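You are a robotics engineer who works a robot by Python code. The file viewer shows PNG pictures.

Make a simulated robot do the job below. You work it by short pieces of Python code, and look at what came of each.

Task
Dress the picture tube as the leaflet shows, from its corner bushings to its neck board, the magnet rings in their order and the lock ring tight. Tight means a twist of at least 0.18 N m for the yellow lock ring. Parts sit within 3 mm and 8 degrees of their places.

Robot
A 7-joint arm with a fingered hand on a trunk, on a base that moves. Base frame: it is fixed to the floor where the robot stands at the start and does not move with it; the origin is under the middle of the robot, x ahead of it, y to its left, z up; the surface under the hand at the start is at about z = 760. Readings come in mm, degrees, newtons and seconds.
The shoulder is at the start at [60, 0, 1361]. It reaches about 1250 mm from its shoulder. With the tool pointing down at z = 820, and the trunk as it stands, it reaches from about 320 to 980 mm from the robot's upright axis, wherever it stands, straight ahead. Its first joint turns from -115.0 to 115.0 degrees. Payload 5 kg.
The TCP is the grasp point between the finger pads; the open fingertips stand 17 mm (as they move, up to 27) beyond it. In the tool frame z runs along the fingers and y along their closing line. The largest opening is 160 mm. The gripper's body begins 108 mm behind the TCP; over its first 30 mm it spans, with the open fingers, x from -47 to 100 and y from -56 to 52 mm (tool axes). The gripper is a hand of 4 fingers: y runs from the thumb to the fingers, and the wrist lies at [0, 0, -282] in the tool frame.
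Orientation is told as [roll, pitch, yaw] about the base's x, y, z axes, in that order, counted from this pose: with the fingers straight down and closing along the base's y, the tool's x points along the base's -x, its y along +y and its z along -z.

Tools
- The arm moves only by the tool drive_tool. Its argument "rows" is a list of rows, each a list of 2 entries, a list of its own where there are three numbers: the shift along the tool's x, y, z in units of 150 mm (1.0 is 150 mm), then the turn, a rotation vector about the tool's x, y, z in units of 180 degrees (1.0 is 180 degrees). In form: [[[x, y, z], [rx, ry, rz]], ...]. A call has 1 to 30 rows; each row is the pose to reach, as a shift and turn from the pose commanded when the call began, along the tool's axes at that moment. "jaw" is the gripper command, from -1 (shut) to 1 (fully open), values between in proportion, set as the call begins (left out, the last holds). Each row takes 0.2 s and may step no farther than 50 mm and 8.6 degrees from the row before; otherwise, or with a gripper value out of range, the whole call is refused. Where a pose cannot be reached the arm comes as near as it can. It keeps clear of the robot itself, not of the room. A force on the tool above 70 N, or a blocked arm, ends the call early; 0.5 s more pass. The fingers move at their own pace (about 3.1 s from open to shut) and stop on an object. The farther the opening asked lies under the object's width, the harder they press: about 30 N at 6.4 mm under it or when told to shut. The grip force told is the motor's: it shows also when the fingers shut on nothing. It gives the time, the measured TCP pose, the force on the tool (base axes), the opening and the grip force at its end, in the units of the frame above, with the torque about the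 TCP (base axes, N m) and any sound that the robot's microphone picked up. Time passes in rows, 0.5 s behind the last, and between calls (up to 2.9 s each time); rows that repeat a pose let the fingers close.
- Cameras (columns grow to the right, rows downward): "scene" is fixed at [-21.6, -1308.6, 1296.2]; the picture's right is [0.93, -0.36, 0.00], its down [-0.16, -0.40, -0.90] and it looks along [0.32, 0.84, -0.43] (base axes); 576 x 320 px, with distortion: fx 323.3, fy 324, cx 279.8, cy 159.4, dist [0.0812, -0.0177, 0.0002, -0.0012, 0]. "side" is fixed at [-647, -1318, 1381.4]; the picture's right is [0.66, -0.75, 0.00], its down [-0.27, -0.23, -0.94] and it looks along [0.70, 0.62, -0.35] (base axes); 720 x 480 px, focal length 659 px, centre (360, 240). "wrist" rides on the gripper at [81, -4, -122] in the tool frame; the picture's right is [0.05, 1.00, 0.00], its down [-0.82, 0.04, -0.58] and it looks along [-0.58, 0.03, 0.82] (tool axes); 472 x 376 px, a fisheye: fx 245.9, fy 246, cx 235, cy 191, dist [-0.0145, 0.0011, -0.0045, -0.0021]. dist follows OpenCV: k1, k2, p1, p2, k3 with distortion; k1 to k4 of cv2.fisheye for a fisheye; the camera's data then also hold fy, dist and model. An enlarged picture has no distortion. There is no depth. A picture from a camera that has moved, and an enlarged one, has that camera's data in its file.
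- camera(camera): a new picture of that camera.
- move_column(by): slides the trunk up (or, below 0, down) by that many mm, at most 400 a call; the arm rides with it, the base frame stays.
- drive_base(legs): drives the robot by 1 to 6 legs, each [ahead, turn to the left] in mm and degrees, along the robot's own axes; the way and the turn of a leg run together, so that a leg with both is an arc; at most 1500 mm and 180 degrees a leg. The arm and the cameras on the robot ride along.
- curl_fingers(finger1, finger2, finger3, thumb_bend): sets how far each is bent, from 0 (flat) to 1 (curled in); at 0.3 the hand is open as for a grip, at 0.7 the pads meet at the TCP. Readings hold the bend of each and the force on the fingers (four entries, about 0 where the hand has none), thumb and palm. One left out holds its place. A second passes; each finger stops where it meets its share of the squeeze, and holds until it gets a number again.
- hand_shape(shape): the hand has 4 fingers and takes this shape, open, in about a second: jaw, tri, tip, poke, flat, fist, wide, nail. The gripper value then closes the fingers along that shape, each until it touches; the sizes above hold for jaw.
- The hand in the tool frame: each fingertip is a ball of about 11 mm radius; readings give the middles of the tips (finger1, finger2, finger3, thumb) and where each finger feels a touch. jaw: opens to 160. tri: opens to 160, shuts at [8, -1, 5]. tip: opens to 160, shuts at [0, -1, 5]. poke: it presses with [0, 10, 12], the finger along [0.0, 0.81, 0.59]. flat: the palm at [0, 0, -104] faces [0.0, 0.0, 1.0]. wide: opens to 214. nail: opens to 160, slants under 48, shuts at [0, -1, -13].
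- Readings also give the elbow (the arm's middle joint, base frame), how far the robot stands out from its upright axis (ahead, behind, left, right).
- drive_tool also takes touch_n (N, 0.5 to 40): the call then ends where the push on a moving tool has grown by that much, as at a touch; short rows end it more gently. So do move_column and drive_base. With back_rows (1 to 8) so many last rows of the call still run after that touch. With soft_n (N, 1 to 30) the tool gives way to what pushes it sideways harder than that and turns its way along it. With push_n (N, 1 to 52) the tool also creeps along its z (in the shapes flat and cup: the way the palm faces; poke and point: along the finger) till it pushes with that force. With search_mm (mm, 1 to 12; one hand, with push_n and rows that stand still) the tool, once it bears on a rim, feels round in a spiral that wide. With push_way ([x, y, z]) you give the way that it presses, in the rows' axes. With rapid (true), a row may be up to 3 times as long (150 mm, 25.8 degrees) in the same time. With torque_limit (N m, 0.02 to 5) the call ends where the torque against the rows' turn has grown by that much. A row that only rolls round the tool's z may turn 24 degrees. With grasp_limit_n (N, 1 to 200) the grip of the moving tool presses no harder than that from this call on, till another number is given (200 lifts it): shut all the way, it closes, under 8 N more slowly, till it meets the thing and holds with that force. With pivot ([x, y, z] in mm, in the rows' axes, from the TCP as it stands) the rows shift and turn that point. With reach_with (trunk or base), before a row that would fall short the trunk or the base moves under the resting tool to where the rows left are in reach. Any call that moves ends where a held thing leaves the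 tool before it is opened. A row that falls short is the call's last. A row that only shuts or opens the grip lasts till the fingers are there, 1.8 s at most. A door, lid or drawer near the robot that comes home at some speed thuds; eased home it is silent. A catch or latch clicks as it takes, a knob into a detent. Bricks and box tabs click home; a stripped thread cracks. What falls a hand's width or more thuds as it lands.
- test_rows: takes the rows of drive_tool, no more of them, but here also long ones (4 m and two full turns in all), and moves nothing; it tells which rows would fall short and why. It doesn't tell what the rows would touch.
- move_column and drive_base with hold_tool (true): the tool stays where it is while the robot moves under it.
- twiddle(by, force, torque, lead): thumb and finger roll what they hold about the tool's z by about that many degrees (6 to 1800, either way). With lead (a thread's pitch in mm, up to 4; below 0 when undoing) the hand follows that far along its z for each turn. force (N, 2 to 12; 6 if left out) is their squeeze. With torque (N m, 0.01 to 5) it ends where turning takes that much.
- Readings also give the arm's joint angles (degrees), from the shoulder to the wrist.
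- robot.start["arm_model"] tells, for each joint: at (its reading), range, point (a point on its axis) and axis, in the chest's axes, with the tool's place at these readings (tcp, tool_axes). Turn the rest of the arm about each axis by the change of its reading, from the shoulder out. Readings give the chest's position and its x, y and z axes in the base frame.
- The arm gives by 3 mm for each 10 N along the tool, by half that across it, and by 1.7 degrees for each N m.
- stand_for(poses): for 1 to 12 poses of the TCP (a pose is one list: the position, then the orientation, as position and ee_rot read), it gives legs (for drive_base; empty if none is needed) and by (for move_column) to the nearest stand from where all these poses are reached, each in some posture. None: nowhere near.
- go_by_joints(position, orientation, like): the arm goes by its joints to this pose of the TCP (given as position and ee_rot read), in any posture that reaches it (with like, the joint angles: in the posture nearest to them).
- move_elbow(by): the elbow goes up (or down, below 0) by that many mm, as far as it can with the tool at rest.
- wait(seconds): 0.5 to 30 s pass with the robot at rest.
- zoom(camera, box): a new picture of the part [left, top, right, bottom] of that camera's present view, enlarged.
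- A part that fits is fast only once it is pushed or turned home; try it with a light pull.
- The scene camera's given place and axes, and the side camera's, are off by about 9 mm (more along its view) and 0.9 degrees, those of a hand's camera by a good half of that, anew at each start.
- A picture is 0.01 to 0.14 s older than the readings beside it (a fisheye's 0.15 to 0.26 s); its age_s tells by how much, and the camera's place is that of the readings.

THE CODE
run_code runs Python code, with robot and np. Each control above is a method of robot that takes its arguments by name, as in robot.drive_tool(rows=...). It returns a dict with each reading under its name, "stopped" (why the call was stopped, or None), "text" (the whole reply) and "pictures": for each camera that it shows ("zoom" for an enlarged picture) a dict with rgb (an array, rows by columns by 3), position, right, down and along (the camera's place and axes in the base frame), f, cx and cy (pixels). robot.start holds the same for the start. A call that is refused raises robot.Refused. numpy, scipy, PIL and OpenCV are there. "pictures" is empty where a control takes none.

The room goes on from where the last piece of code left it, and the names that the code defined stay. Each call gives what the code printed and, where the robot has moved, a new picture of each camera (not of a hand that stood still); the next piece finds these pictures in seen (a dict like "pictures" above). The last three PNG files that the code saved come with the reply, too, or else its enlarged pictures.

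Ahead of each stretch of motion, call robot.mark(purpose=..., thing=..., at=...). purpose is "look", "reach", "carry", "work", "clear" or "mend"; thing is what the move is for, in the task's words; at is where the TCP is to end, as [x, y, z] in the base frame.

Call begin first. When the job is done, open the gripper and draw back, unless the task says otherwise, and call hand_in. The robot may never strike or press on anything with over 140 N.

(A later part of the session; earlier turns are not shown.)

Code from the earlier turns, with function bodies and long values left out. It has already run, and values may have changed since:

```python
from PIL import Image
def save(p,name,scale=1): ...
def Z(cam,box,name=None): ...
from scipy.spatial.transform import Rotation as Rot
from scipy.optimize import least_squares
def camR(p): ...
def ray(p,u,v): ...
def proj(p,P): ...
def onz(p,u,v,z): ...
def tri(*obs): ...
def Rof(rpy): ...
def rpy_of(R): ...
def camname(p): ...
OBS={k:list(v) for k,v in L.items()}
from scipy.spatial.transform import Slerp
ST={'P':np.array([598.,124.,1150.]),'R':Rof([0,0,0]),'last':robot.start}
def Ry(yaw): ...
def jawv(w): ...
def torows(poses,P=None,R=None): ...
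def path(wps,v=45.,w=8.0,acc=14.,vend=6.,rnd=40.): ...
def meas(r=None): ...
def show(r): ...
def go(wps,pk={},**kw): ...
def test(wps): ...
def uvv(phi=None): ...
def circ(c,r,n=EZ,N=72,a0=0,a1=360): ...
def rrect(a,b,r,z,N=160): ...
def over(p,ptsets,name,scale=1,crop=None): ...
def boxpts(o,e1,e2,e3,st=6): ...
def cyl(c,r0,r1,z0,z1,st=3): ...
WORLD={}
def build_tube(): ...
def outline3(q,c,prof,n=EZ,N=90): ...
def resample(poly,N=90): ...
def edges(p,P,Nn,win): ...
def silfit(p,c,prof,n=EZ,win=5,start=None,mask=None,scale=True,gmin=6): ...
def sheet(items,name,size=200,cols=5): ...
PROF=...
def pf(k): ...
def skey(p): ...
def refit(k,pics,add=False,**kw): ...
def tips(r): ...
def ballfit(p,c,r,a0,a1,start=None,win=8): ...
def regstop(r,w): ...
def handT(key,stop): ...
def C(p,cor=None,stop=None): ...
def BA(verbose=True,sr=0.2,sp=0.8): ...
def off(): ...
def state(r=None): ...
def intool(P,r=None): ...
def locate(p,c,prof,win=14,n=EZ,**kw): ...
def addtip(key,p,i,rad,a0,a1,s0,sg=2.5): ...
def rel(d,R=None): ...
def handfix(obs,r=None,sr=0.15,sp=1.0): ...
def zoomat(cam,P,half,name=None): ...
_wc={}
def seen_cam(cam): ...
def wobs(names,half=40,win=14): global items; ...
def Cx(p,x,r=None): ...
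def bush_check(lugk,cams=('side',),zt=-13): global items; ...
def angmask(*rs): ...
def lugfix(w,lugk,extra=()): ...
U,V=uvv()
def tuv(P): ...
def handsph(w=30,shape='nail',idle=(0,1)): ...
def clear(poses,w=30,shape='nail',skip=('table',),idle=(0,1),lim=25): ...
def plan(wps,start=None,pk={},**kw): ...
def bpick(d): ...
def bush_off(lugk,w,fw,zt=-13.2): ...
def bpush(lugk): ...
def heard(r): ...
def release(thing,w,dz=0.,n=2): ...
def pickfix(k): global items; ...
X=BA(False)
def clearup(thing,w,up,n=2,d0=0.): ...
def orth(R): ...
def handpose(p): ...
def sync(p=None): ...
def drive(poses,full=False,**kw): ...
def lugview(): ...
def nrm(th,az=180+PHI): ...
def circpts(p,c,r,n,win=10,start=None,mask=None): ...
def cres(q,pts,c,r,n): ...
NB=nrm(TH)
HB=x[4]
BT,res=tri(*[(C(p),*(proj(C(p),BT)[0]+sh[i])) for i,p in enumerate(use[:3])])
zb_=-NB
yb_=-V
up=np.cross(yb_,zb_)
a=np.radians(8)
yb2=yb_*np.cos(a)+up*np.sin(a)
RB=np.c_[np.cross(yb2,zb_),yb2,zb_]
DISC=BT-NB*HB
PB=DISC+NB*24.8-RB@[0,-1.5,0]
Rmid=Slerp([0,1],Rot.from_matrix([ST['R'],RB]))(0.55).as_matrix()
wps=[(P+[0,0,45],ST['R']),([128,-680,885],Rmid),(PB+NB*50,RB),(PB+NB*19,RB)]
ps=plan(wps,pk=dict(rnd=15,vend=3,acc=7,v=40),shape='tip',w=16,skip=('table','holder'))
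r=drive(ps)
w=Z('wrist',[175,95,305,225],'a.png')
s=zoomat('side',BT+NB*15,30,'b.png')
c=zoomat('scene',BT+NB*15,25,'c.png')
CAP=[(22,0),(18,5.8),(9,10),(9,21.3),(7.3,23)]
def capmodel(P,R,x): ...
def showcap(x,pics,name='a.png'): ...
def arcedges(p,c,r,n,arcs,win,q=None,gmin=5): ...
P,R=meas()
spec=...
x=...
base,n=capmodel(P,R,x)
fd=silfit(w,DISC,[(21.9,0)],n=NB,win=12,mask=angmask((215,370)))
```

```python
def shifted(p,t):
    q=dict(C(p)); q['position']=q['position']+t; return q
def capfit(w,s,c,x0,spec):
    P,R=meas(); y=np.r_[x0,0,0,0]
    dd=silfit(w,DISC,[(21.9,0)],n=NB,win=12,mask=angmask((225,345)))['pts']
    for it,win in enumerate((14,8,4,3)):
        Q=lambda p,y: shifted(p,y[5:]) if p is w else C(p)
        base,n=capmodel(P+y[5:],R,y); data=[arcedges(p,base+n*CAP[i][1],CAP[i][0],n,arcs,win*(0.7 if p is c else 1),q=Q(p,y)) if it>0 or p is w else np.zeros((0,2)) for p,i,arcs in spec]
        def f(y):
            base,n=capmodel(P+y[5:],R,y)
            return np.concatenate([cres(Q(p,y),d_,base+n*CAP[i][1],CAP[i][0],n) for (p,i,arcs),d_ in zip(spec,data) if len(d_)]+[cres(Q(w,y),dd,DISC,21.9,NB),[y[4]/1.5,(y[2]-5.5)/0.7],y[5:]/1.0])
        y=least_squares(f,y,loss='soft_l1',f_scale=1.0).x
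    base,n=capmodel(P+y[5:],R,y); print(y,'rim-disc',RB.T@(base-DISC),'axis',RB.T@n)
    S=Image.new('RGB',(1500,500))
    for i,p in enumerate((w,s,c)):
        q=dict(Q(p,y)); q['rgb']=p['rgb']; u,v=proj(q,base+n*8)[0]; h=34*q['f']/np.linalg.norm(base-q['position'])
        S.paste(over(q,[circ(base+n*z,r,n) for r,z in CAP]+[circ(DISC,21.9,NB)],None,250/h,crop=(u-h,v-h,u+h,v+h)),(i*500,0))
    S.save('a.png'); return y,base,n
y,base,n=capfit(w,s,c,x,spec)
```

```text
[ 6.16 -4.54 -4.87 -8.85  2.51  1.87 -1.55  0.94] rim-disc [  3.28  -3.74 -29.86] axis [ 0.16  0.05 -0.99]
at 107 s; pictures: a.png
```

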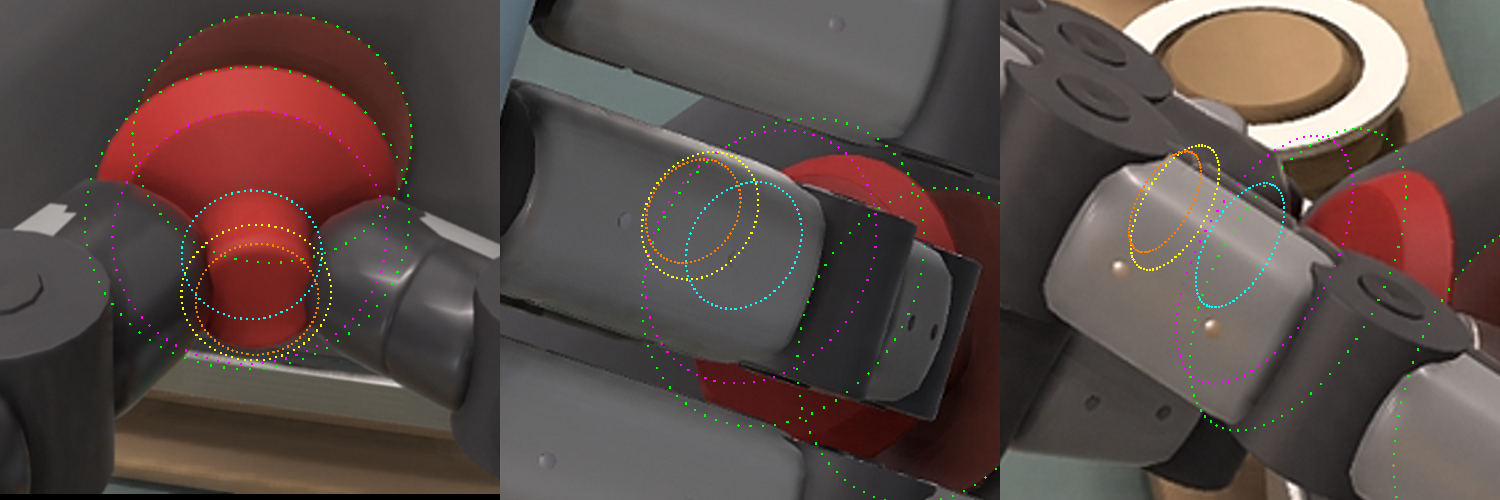

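```python
def redpts(p,pts,c0,win=5):
    pts=np.array(pts,float); Nn=pts-np.array(c0); Nn/=np.linalg.norm(Nn,axis=1)[:,None]; d_,g_=edges(p,pts,Nn,win); return pts+d_[:,None]*Nn
sp_=redpts(s,[(345,146),(365,143),(385,147),(400,154),(415,167),(427,185),(378,329),(392,323)],(355,238),4)
cp_=redpts(c,[(306,97),(315,97),(323,101),(328,110),(331,122),(330,135)],(300,140),3)
P,R=meas(); dd=silfit(w,DISC,[(21.9,0)],n=NB,win=12,mask=angmask((225,345)))['pts']
base,n=capmodel(P,R,x); wd=[(i,arcedges(w,base+n*CAP[i][1],CAP[i][0],n,arcs,4)) for p,i,arcs in spec[:4]]
def f(y):
    base,n=capmodel(P+y[5:],R,y); q=shifted(w,y[5:])
    return np.concatenate([cres(q,d_,base+n*CAP[i][1],CAP[i][0],n)/2 for i,d_ in wd]+[cres(q,dd,DISC,21.9,NB)/2,cres(C(s),sp_,base,22,n)*2,cres(C(c),cp_,base,22,n)*2,[y[4]/1.5,(y[2]-5.5)/0.7],y[5:]/1.0])
y=least_squares(f,np.r_[x,0,0,0],loss='soft_l1').x; base,n=capmodel(P+y[5:],R,y); print(y,'rim-disc',RB.T@(base-DISC),'axis',RB.T@n)
S=Image.new('RGB',(1500,500))
for i,p in enumerate((w,s,c)):
    q=dict(shifted(p,y[5:]) if p is w else C(p)); q['rgb']=p['rgb']; u,v=proj(q,base+n*8)[0]; h=34*q['f']/np.linalg.norm(base-q['position'])
    S.paste(over(q,[circ(base+n*z,r,n) for r,z in CAP]+[circ(DISC,21.9,NB)],None,250/h,crop=(u-h,v-h,u+h,v+h)),(i*500,0))
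S.save('a.png')
```

```text
[ 0.84 -4.2   4.19 -1.19  4.04  3.39 -1.92 -0.74] rim-disc [ -0.3   -3.9  -18.44] axis [ 0.03  0.07 -1.  ]
at 107 s; pictures: a.png
```

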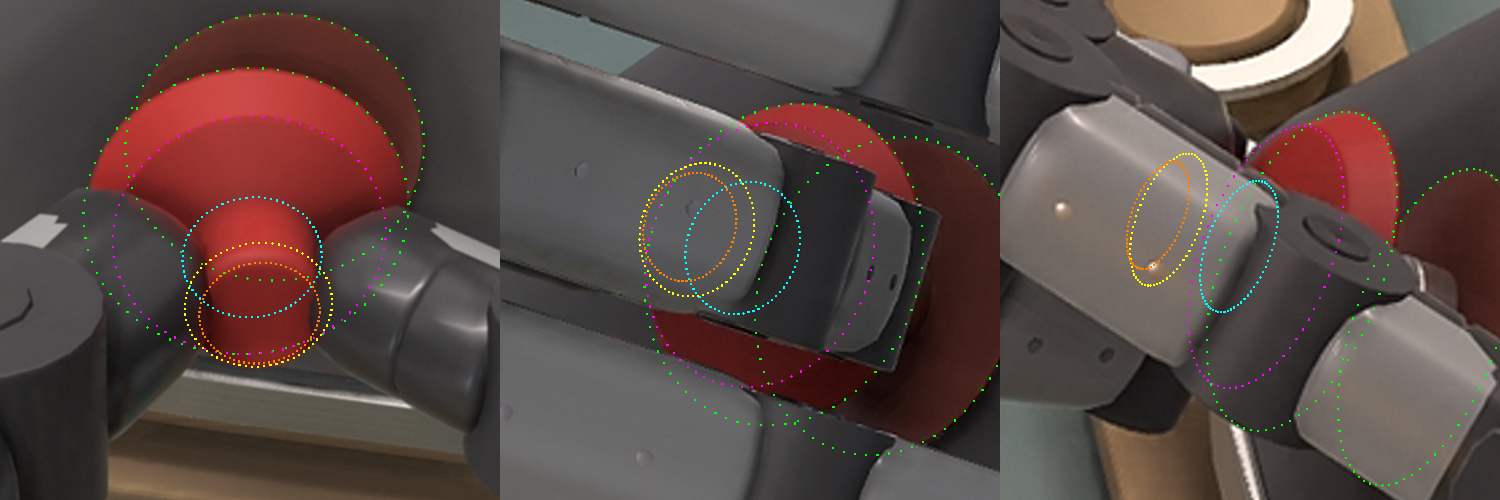

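```python
def align(n,n0):
    ax=np.cross(n,n0); s_=np.linalg.norm(ax); return Rot.from_rotvec(ax/max(s_,1e-9)*np.arctan2(s_,n@n0)).as_matrix()
Q=align(n,NB); Ptrue=P+y[5:]
Pn=DISC+NB*12+Q@(Ptrue-base); dP=Pn-Ptrue; Rn=Q@ST['R']; print(dP)
P1=ST['P']+dP
r=go([(P1,Rn),(P1-NB*14,Rn)],pk=dict(v=3.5,w=2,acc=2,vend=2,rnd=2),touch_n=3); state(); sync()
w=Z('wrist',[175,95,305,225],'a.png'); s=zoomat('side',BT+NB*15,30,'b.png'); c=zoomat('scene',BT+NB*15,25,'c.png'); print((ST['P']-P1)@NB)
```

```text
[ 4.82 -3.13 -3.12]
t 108.9 pos [183.1, -735.5, 863.6] rot [17.4, 59.6, -173.6] F [-2.1, 1.4, 0.9] T [-0.01, -0.01, -0.01] w 12.9 g 14.7 | stopped: stopped in row 7: the force on the tool changed by as much as was asked; the commanded pose now lies on the row's line, as far along as the tool got
   meas-cmd [-0.02 -0.69  0.16]
bend [0.15, 0.69, 0.15, 0.64] ff [0.0, 14.0, 0.0, 0.0, 14.1, 0.0] tips [[30.1, 107.5, -0.7], [0.3, 12.7, 6.4], [-30.1, 106.7, -0.8], [-0.1, -22.2, 2.9]] cmd [ 183.12 -734.81  863.44] [  17.92   59.79 -173.24]
-13.57004621231358
at 109 s; pictures: scene, wrist, side, a.png, b.png, c.png
```

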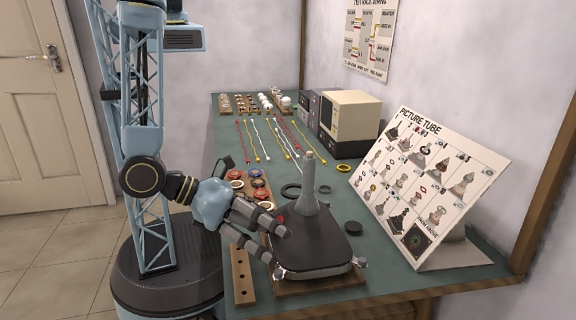

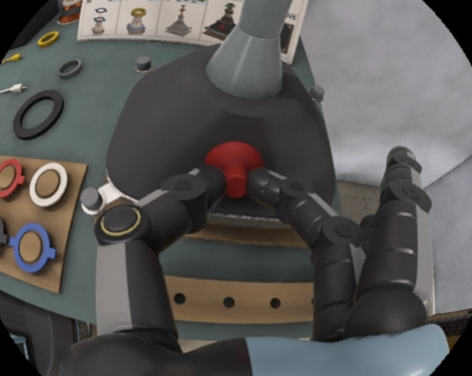

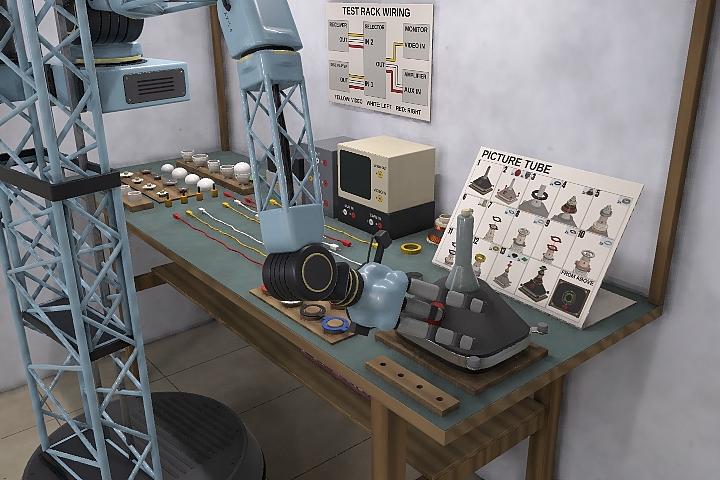

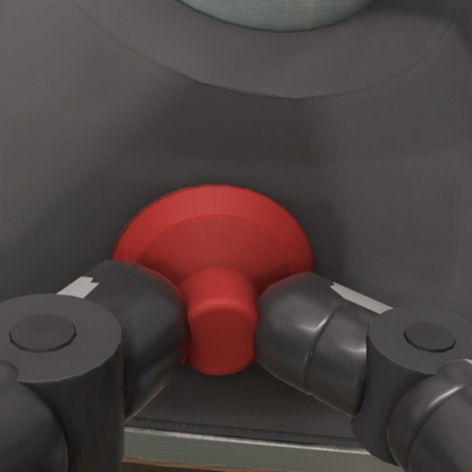

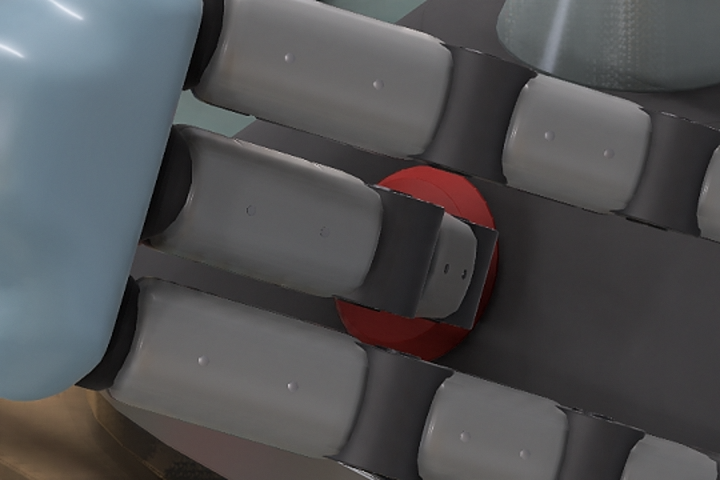

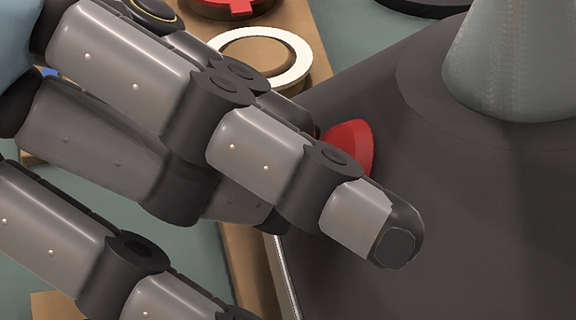

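```python
robot.mark(purpose='work',thing='anode cap',at=(ST['P']-NB*2).round().tolist())
g=rel([0,0,0]); P_before=meas()[0]; r=drive([g]*6,push_n=12); state(); sync(); print((meas()[0]-P_before)@NB)
w=Z('wrist',[175,95,305,225],'a.png'); c=zoomat('scene',BT+NB*10,18,'c.png')
```

```text
t 110.3 pos [183.5, -736.0, 863.2] rot [17.5, 59.6, -173.7] F [-10.7, 4.0, 7.1] T [-0.02, 0.03, -0.02] w 13.5 g 14.8 | stopped: None
['mean force: [-7.46, 2.71, 5.34]', 'heard: snap']
   meas-cmd [-4.99  0.13  2.78]
bend [0.15, 0.7, 0.15, 0.64] ff [0.1, 19.2, 0.0, 0.1, 17.1, 0.1] tips [[30.1, 107.5, -0.7], [0.5, 11.9, 6.3], [-30.1, 106.7, -0.8], [-0.1, -22.2, 2.9]] cmd [ 188.49 -736.13  860.42] [  17.92   59.79 -173.24]
-1.1460209835848858
at 110 s; pictures: scene, wrist, side, a.png, c.png
```

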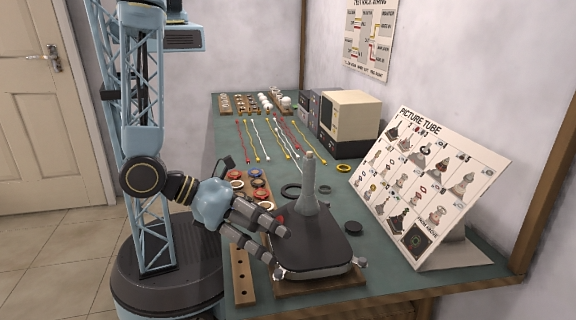

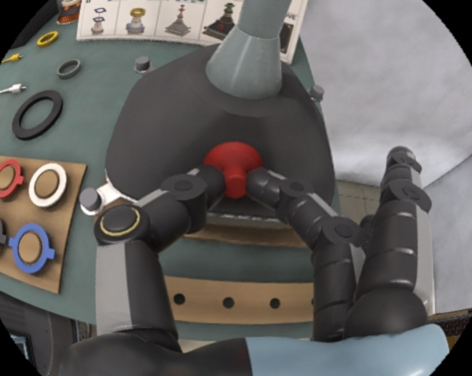

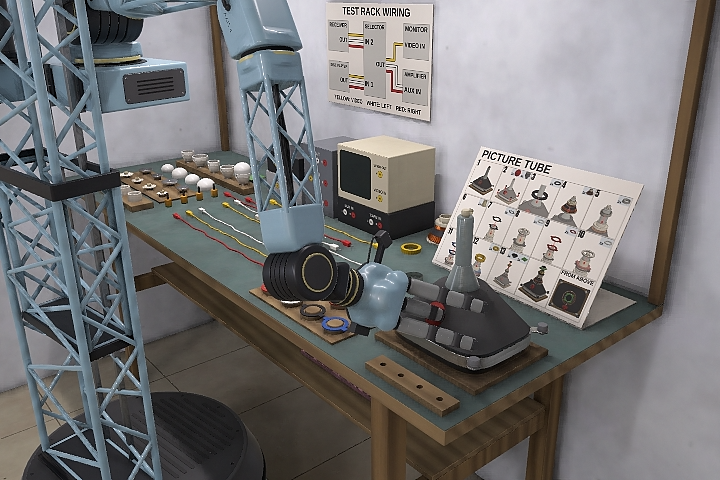

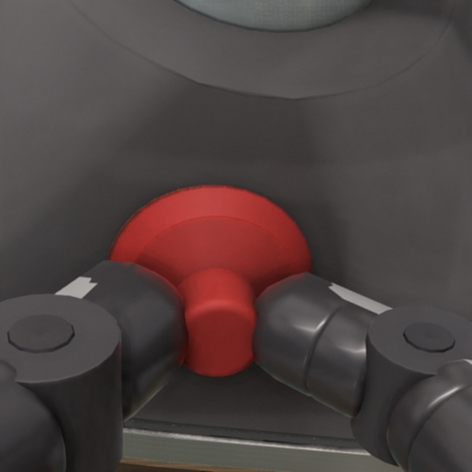

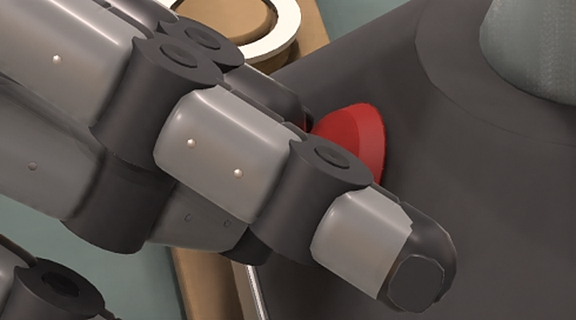

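```python
WORLD['anodecap']=np.vstack([circ(DISC+NB*z,r,NB) for r,z in CAP+[(9,15),(3,23)]])
RU=X['rubber']; P=ST['P']; Rn=ST['R']
R1=Slerp([0,1],Rot.from_matrix([Rn,Ry(-150)]))(0.6).as_matrix()
wps=[([140,-660,925],R1),([200,-550,925],Ry(-105)),([320,-485,890],Ry(-35)),(np.r_[RU[:2],850],Ry(-9.4))]
ps=plan(wps,start=(P+NB*45,Rn),pk=dict(rnd=30),shape='tip',w=40,skip=('table',),lim=40)
print(test([(P+NB*45,Rn)]+wps+[(np.r_[RU[:2],779],Ry(-9.4)),(np.r_[RU[:2],1080],Ry(-9.4)),([270,-746,1080],Ry(-9.4)),([270,-746,927],Ry(-9.4))]))
```

```text
28 rows {'neck': (15.5, 28, [30.0, 124.0, -15.0]), 'anodecap': (30.2, 0, [0.0, -33.0, 4.0])}
every row is in reach
fingertips at the last pose, as now bent (base frame): [[258.0, -636.0, 929.0], [271.0, -736.0, 922.0], [317.0, -646.0, 929.0], [266.0, -768.0, 924.0]]
at 110 s; pictures: scene, wrist, side
```

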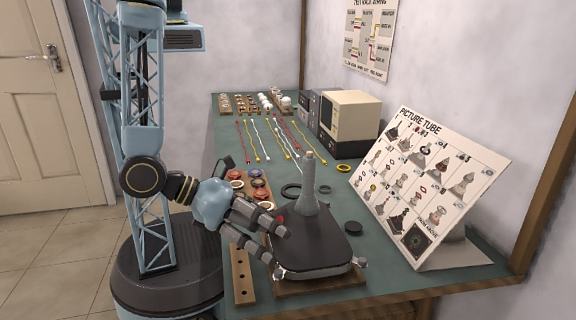

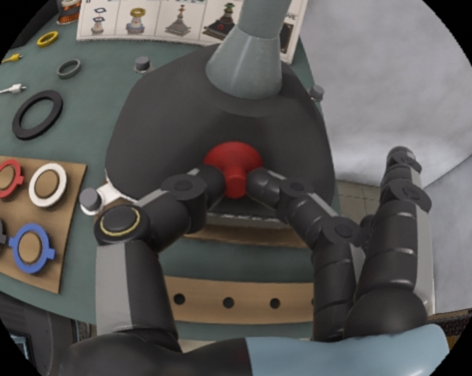

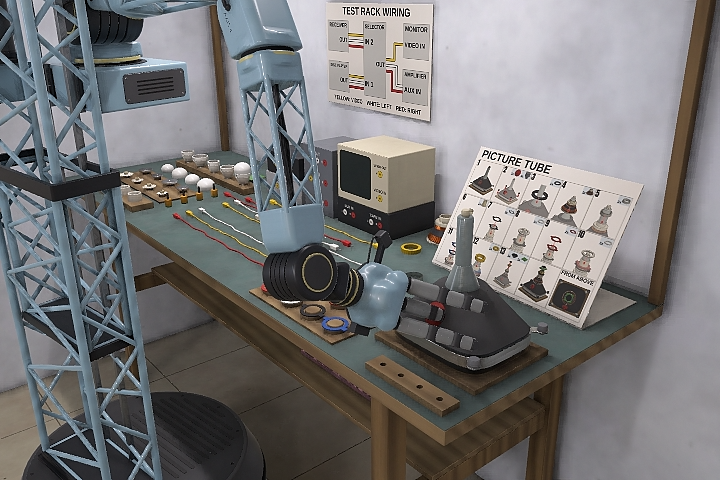

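```python
r=clearup('anode cap',40,45,n=3,d0=5)
s=zoomat('side',BT,30,'b.png')
wps=[([128,-650,925],R1),([190,-535,925],Ry(-105)),([320,-480,895],Ry(-35)),(np.r_[RU[:2],860],Ry(-9.4))]
ps=plan(wps,pk=dict(rnd=30,w=8.4),shape='tip',w=40,skip=('table',),lim=40)
robot.mark(purpose='reach',thing='rubber ring',at=[360,-477,779])
r=drive(ps); print(r['joint angles'])
r=robot.hand_shape(shape='jaw'); ST['last']=r; sync(); r6=ST['last']; W6=_wc['p']
s=zoomat('side',BT,30,'b.png'); c=zoomat('scene',BT,20,'c.png'); w6a=Z('wrist',[200,215,350,365],'a.png')
```

```text
t 112.2 pos [150.8, -726.5, 882.0] rot [17.5, 59.6, -173.7] F [-0.3, -0.2, -0.2] T [0.03, -0.01, -0.03] w 42.3 g 0.1 | stopped: None
   meas-cmd [0.69 0.24 0.03]
27 rows {'neck': (31.5, 26, [30.0, 124.0, -15.0]), 'anodecap': (32.3, 0, [0.0, 31.0, 6.0])}
t 118.1 pos [360.4, -478.4, 861.3] rot [0.0, 0.2, -9.6] F [0.6, -0.2, 0.6] T [-0.01, -0.01, 0.0] w 41.9 g 0.0 | stopped: None
   meas-cmd [ 0.41 -1.58  1.3 ]
[55.1, 56.4, -3.0, 113.3, 12.9, 10.7, -149.9]
at 119 s; pictures: scene, wrist, side, b.png, c.png, a.png
```

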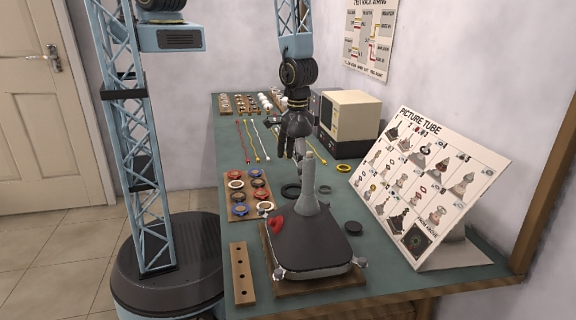

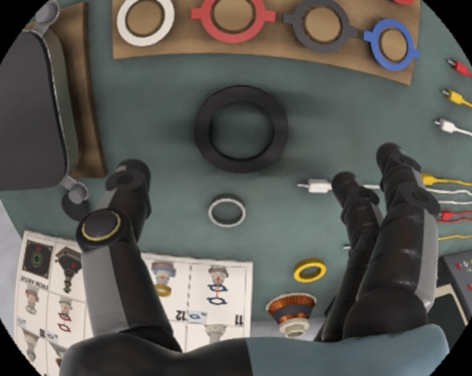

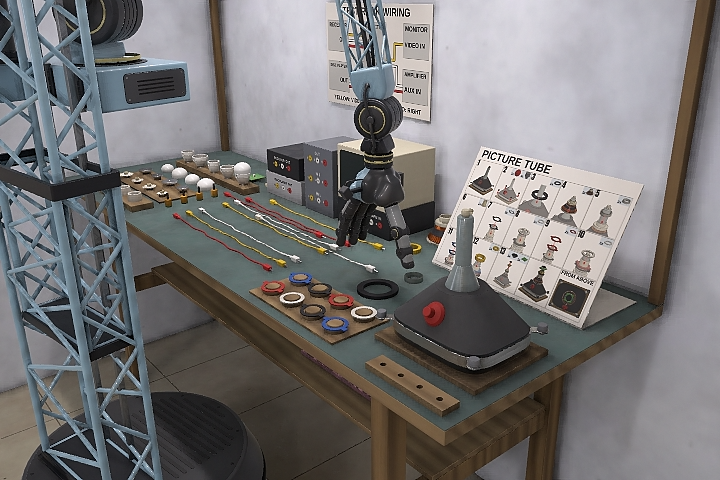

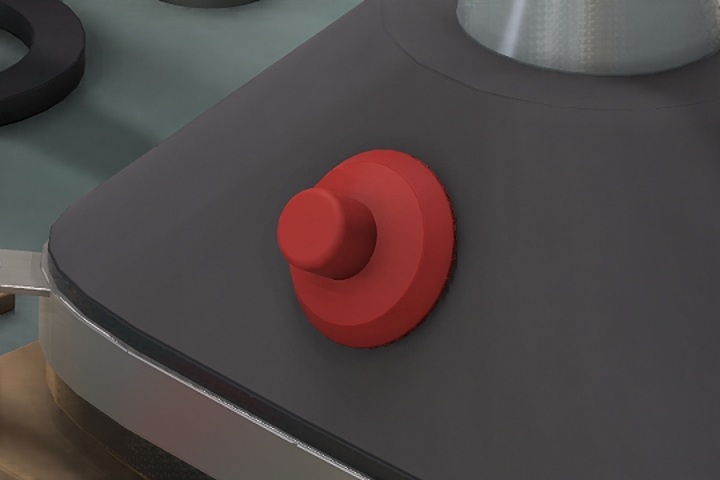

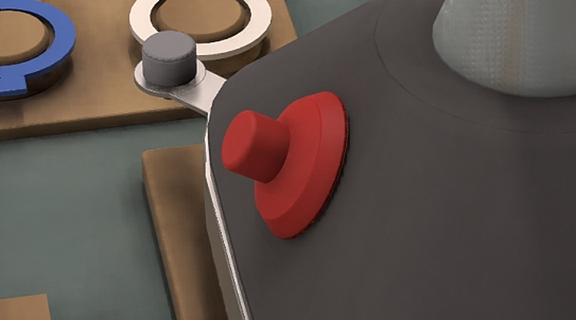

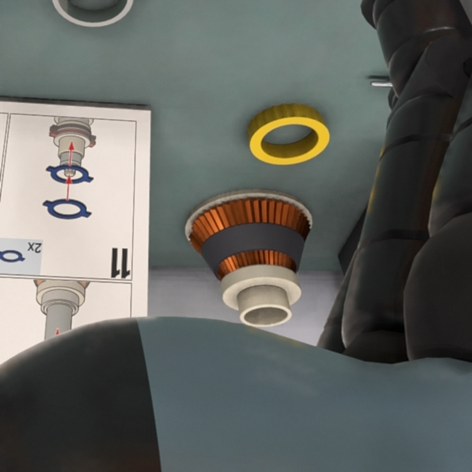

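```python
k6=regstop(r6,W6); items=[]
w6r=Z('wrist',[185,72,297,184]); w6c=zoomat('wrist',X['clamp'],30); w6y=zoomat('wrist',X['yellow'],30); w6k=Z('wrist',[255,275,330,350]); w6m=Z('wrist',[400,250,472,376])
s6r=zoomat('side',RU,22); s6k=zoomat('side',X['yoke']-[0,0,30],30); s6c=zoomat('side',X['clamp'],14); s6y=zoomat('side',X['yellow'],14)
PROF['rubber']=[(46,0),(46,-8)]
refit('rubber',[w6r,s6r],add=True,win=12); refit('clamp',[w6c,s6c],add=True,win=14); refit('yellow',[w6y,s6y],add=True,win=14)
OBS['yoke'].append((w6a,265,315)); OBS['leafBL'].append((w6a,151,109))
sheet(items,'a.png',300,cols=3)
X=BA(False); print({k:X[k] for k in('rubber','clamp','yellow','yoke','necktop')})
RU=X['rubber']; YK=X['yoke']
YP=[(40,-66),(40,-63),(37,-62),(25,-22),(25,-20),(25,-11),(17.5,-11),(17.5,0),(15,0)]
S=Image.new('RGB',(1430,480)); S.paste(over(w6k,[circ(YK+[0,0,z],r) for r,z in YP],None),(0,0)); S.paste(over(s6k,[circ(YK+[0,0,z],r) for r,z in YP],None),(475,0)); S.save('b.png')
S=Image.new('RGB',(1200,480)); S.paste(over(w6r,[circ(RU,46),circ(RU,31),circ(RU-[0,0,8],46),circ(RU-[0,0,8],31)],None),(0,0)); S.paste(over(s6r,[circ(RU,46),circ(RU,31),circ(RU-[0,0,8],46),circ(RU-[0,0,8],31)],None),(475,0)); S.save('c.png')
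```

```text
{'scene': array([-0.8 , -0.32,  0.2 ,  4.06, -4.91, -0.18]), 'side': array([ 0.31, -0.02, -0.51, -7.38, -0.46, -1.17]), 'wrist': array([  0.02,   0.11,   0.13,  -4.13,  -1.52, -12.33])} 56.9
[597.7, 123.6, 1150.1] [-0.1, -0.1, 0.0] [-0.06  0.06 -0.03 -0.43  0.04 -0.01]
[337.3, -375.6, 1085.9] [0.2, 0.2, -58.1] [-0.03 -0.09 -0.16  0.24 -0.19  0.14]
[141.0, -649.3, 1062.8] [-0.2, 0.3, -118.1] [ 0.22  0.05  0.65  0.39  0.08 -0.37]
[93.4, -824.4, 822.1] [-0.1, -0.1, -144.6] [-0.06 -0.04 -0.01  0.01 -0.38  0.23]
[97.4, -822.1, 791.0] [-0.1, -0.1, -144.6] [-0.15  0.03  0.09 -0.31  0.32 -1.11]
[381.5, -649.3, 826.7] [0.0, 0.2, -145.0] [-0.05 -0.03 -0.19 -0.49 -0.05  1.36]
[360.01, -478.44, 861.99] [0.018, 0.146, -9.781] [-0.1   0.01 -0.    0.62  0.11 -0.12]
{'rubber': array([ 359.74, -477.  ,  768.55]), 'clamp': array([ 456.04, -503.05,  770.34]), 'yellow': array([ 594.15, -392.06,  772.23]), 'yoke': array([ 716.  , -412.63,  826.26]), 'necktop': array([ 269.78, -746.08, 1027.42])}
at 119 s; pictures: a.png, b.png, c.png
```

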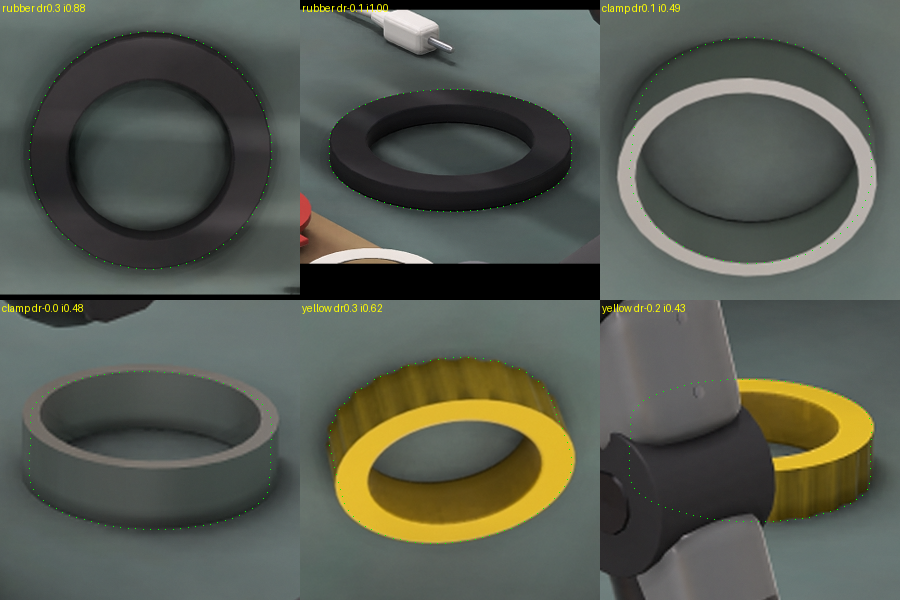

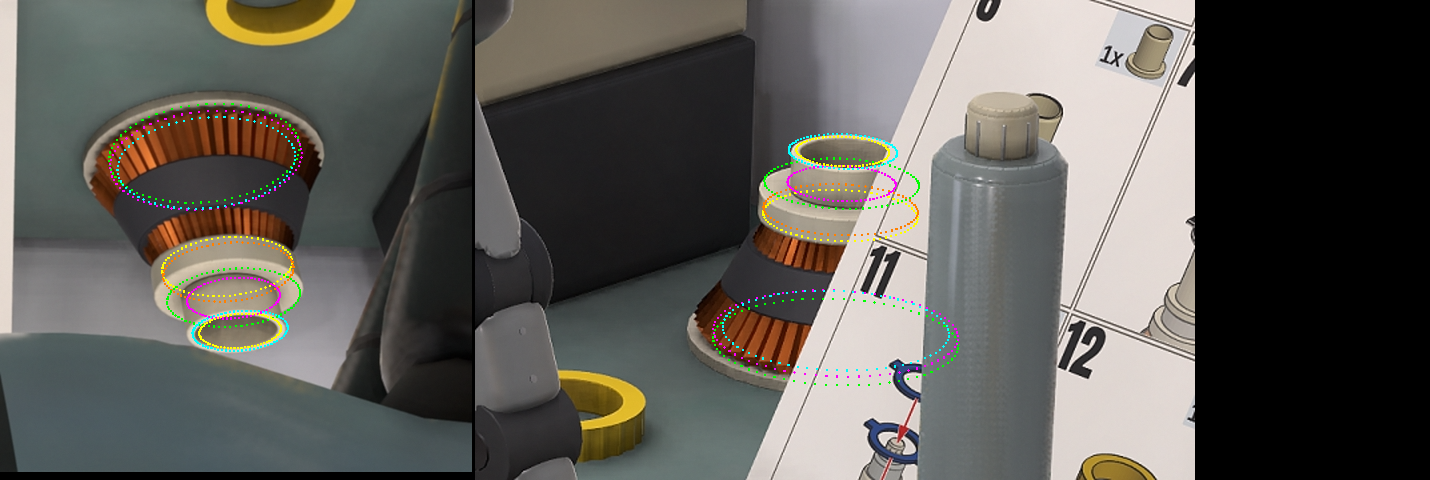

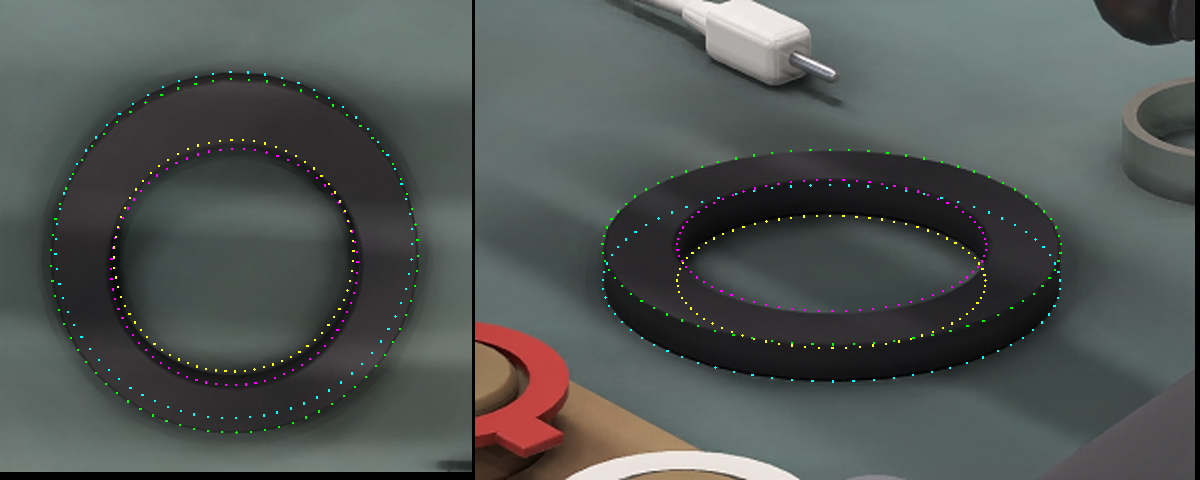

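```python
pl=[onz(C(W6),u,186,766) for u in (297,308,332)]; print([ (Ry(-9.4).T@(p-RU)).round() for p in pl])
Rh=Ry(-9.4); tp=RU-Rh@[0,-1,0]
ST['P']=ST['P']+[0.5,-1.3,1.3]
r=go([(np.r_[tp[:2],786],Rh)],pk=dict(v=18,acc=8,vend=6),jaw=jawv(106))
r=go([rel([0,0,-10])],pk=dict(v=3,acc=3,vend=2),touch_n=3,full=True); sync()
w=Z('wrist',[130,80,350,300],'a.png'); s=zoomat('side',RU,36,'b.png')
f=silfit(w,RU,PROF['rubber'],win=10,mask=angmask((200,340),(30,150))); bb=onz(C(w),*f['uv'],RU[2]); print(intool(bb),meas()[0])
```

```text
[array([-60.,  67.,   3.]), array([-59.,  80.,   3.]), array([-58., 109.,   3.])]
t 120.7 pos [360.3, -474.4, 784.2] rot [0.0, 0.2, -9.7] F [0.0, 0.7, 0.3] T [-0.01, -0.03, 0.0] w 107.7 g 0.7 | stopped: None
   meas-cmd [ 0.4   1.61 -1.8 ]
time_s: 122.2
position: [361.6, -474.4, 778.9]
ee_rot: [0.1, 0.1, -9.7]
ft_force: [0.4, -0.4, 0.7]
torque: [0.04, -0.08, -0.05]
grip_width: 104.9
grip_force: 0.1
shape: jaw
bend: [0.44, 0.44, 0.43, 0.44]
finger forces: [0.0, 0.1, 1.2, 0.0, 0.0, 0.1]
fingertips: [[30.3, 62.9, 6.0], [-0.2, 63.3, 6.3], [-30.0, 63.4, 6.5], [0.2, -66.1, 4.5]]
touch: [-, -, [-31.6, 68.9, 18.0], -]
joint angles: [56.5, 65.6, -1.3, 108.5, 11.2, 6.1, -148.5]
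elbow: [321.1, -393.6, 1514.0]
joints allow a turn about the tool's z of: [360.0, -100.0]
trunk travel left (down, up): [-702.0, 288.0]
robot x, y, heading: [0.6, 0.8, -0.1]
stands out: [423.0, 310.0, 350.0, 573.0]
chest position: [-0.5, 0.8, 1347.1]
chest axes: [[1.0, 0.0, 0.0], [0.0, 1.0, 0.0002], [0.0, -0.0002, 1.0]]
stopped in row 4: the force on the tool changed by as much as was asked; the commanded pose now lies on the row's line, as far along as the tool got
   meas-cmd [1.7  1.61 0.  ]
[ 0.27 -1.6  10.65] [ 360.   -474.33  779.2 ]
at 122 s; pictures: scene, wrist, side, a.png, b.png
```

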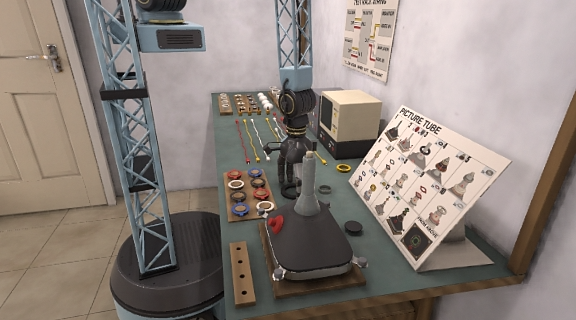

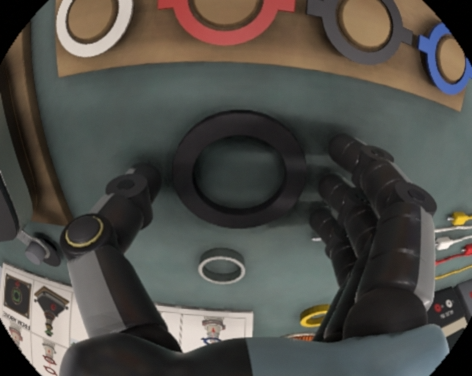

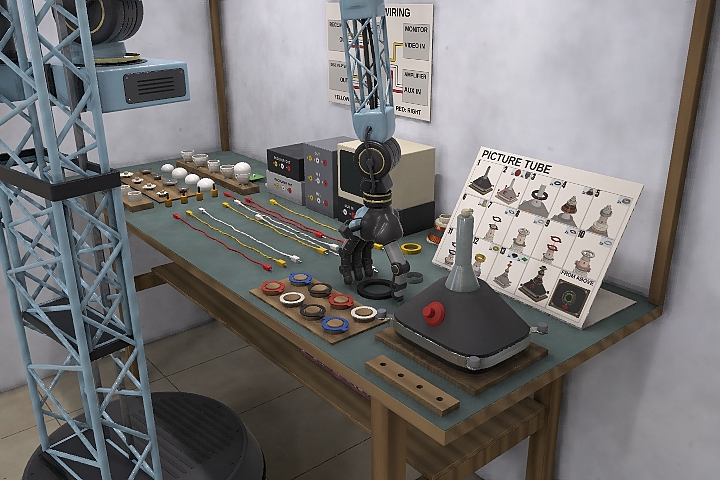

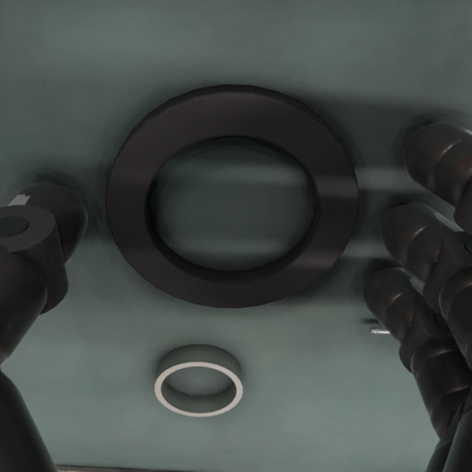

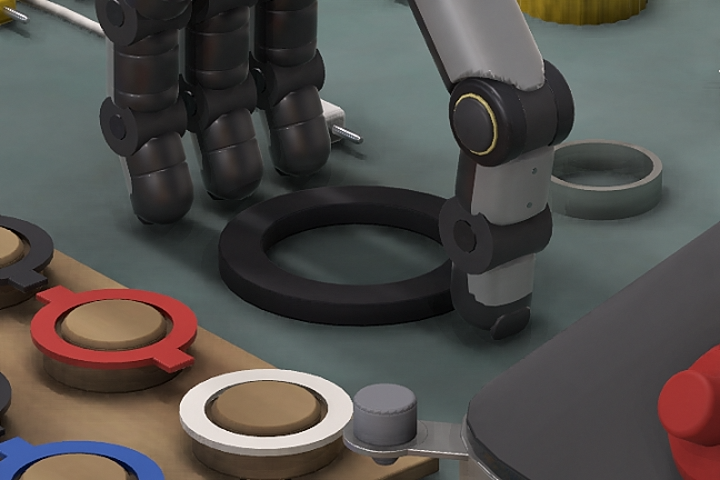

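```python
g=rel([0,0,0]); r=drive([g]*6,jaw=-1,grasp_limit_n=8,push_n=5,full=True)
s=zoomat('side',RU,36,'b.png')
robot.mark(purpose='carry',thing='rubber ring',at=[270,-746,927])
r=go([rel([0,0,15])],pk=dict(v=6,acc=3,vend=4),full=True); sync()
w=Z('wrist',[130,80,350,300],'a.png'); s2=zoomat('side',RU,36,'c.png')
```

```text
time_s: 125.3
position: [361.2, -473.9, 779.0]
ee_rot: [0.5, 0.2, -9.6]
ft_force: [2.6, 0.7, 5.5]
mean force: [0.76, 1.22, 4.82]
torque: [0.15, -0.09, 0.04]
grip_width: 78.2
grip_force: 5.2
shape: jaw
bend: [0.55, 0.5, 0.54, 0.48]
finger forces: [1.9, 1.1, 4.4, 0.1, 3.7, 0.1]
fingertips: [[30.1, 39.5, 5.0], [0.1, 50.7, 6.0], [-29.8, 41.5, 7.6], [-0.4, -57.0, 3.8]]
touch: [[26.3, 36.1, 14.2], [-1.0, 41.5, 10.7], [-30.2, 39.4, 16.6], [2.0, -47.9, 10.1]]
joint angles: [56.9, 65.6, -1.0, 108.4, 10.9, 6.5, -148.6]
elbow: [316.9, -397.3, 1513.2]
joints allow a turn about the tool's z of: [360.0, -100.0]
trunk travel left (down, up): [-702.0, 288.0]
robot x, y, heading: [0.6, 0.8, -0.1]
stands out: [420.0, 310.0, 350.0, 571.0]
chest position: [-0.5, 1.1, 1347.1]
chest axes: [[1.0, 0.0, 0.0], [0.0, 1.0, 0.0], [0.0, 0.0, 1.0]]
   meas-cmd [1.3  2.11 2.31]
time_s: 126.6
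position: [360.2, -474.7, 788.2]
ee_rot: [0.2, 0.2, -9.6]
ft_force: [0.4, -0.5, 0.1]
torque: [0.01, -0.02, 0.0]
grip_width: 58.8
grip_force: 0.1
shape: jaw
bend: [0.59, 0.54, 0.59, 0.53]
finger forces: [0.0, 0.0, 0.0, 0.1, 0.1, 0.0]
fingertips: [[30.0, 32.0, 6.5], [0.1, 41.9, 5.9], [-29.9, 32.7, 7.8], [-0.3, -46.6, 4.2]]
joint angles: [56.5, 64.6, -1.3, 109.3, 10.6, 6.6, -148.0]
elbow: [320.3, -391.0, 1522.1]
joints allow a turn about the tool's z of: [360.0, -100.0]
trunk travel left (down, up): [-702.0, 288.0]
robot x, y, heading: [0.6, 0.8, -0.1]
stands out: [422.0, 310.0, 350.0, 566.0]
chest position: [-0.4, 0.9, 1347.1]
chest axes: [[1.0, 0.0, 0.0], [0.0, 1.0, 0.0001], [0.0, -0.0001, 1.0]]
stopped in row 4: the held thing left the tool; the commanded pose is now the measured one
   meas-cmd [0. 0. 0.]
at 128 s; pictures: scene, wrist, side, b.png, a.png, c.png
```

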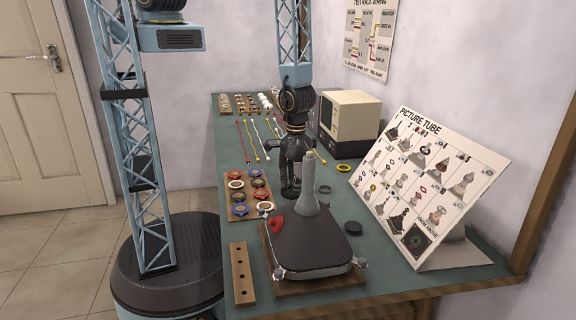

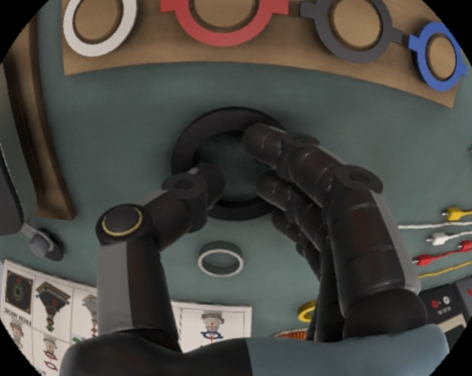

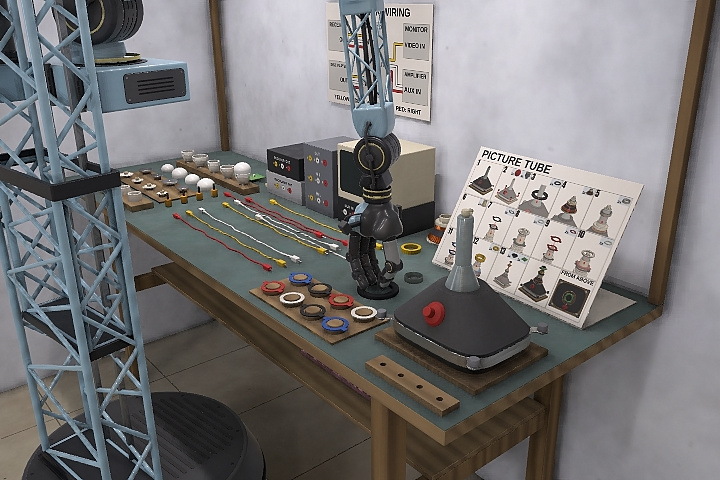

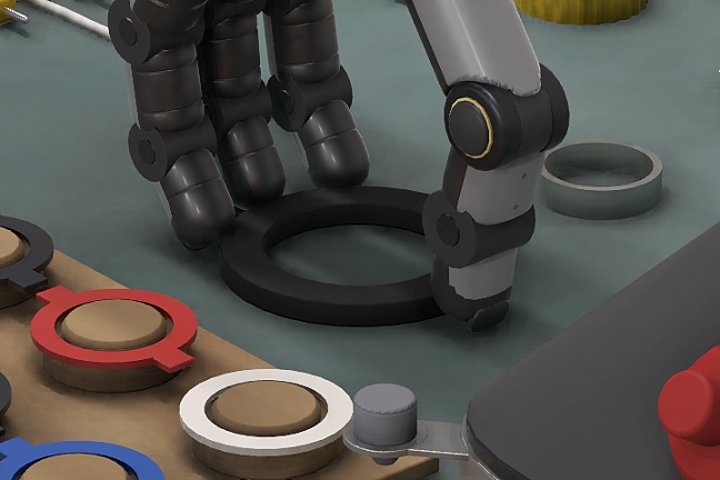

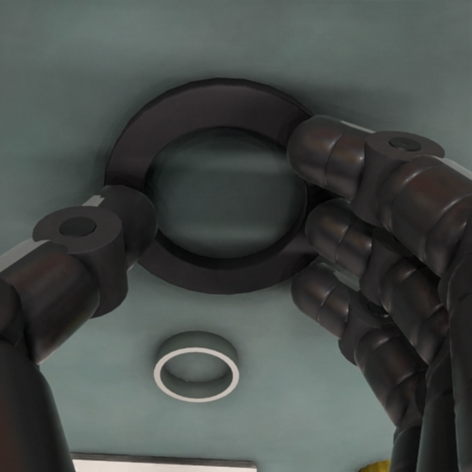

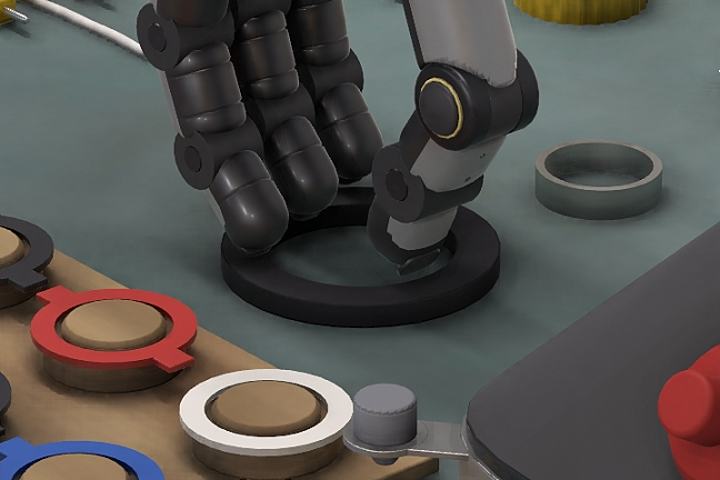

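```python
s=zoomat('side',RU,36); print('ring shift px',silfit(s,RU,PROF['rubber'],win=8,mask=angmask((40,180)),scale=False)['duv'])
PW=RU-V*38.5; tp=PW-Rh@[0,-1,0]
robot.mark(purpose='mend',thing='rubber ring',at=[round(tp[0]),round(tp[1]),759])
r=go([rel([0,0,14]),(np.r_[tp[:2],812],Rh)],pk=dict(v=20,acc=8,rnd=8),jaw=jawv(60))
r=robot.hand_shape(shape='nail'); ST['last']=r
ps=path([(np.r_[tp[:2],792],Rh)],v=2,acc=2,vend=2); r=drive(ps,jaw=jawv(28))
r=go([(np.r_[tp[:2],765],Rh)],pk=dict(v=9,acc=4,vend=3)); state(); sync()
w=Z('wrist',[170,110,370,310],'a.png'); s=zoomat('side',RU,36,'b.png')
f=silfit(w,RU,PROF['rubber'],win=12,mask=angmask((230,330),(40,130))); bb=onz(C(w),*f['uv'],RU[2]); print(intool(bb),meas()[0],f['inl'])
```

```text
ring shift px [2.24 1.13]
t 130.3 pos [354.3, -510.4, 810.6] rot [0.3, 0.1, -9.6] F [0.0, -0.6, 1.1] T [-0.02, 0.0, -0.04] w 59.2 g 0.0 | stopped: None
   meas-cmd [ 0.69  3.59 -1.4 ]
t 133.9 pos [353.6, -513.5, 791.4] rot [0.2, 0.2, -9.6] F [-0.9, -0.2, -0.7] T [-0.01, -0.03, -0.04] w 31.6 g 0.1 | stopped: None
   meas-cmd [-0.01  0.49 -0.6 ]
t 135.3 pos [353.9, -512.4, 763.9] rot [0.2, 0.2, -9.6] F [0.4, -0.3, 0.8] T [0.0, -0.01, 0.01] w 29.7 g 0.1 | stopped: None
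   meas-cmd [ 0.29  1.59 -1.1 ]
bend [0.02, 0.68, 0.01, 0.53] ff [0.1, 0.0, 0.0, 0.0, 0.0, 0.0] tips [[30.2, 124.6, -15.2], [0.3, 25.2, -12.2], [-29.3, 125.4, -15.3], [-0.1, -27.4, -14.7]] cmd [ 353.61 -513.99  765.  ] [ 0.   0.  -9.4]
[ 1.28 33.99 -4.1 ] [ 353.94 -511.08  764.3 ] 0.4666666666666667
at 135 s; pictures: scene, wrist, side, a.png, b.png
```

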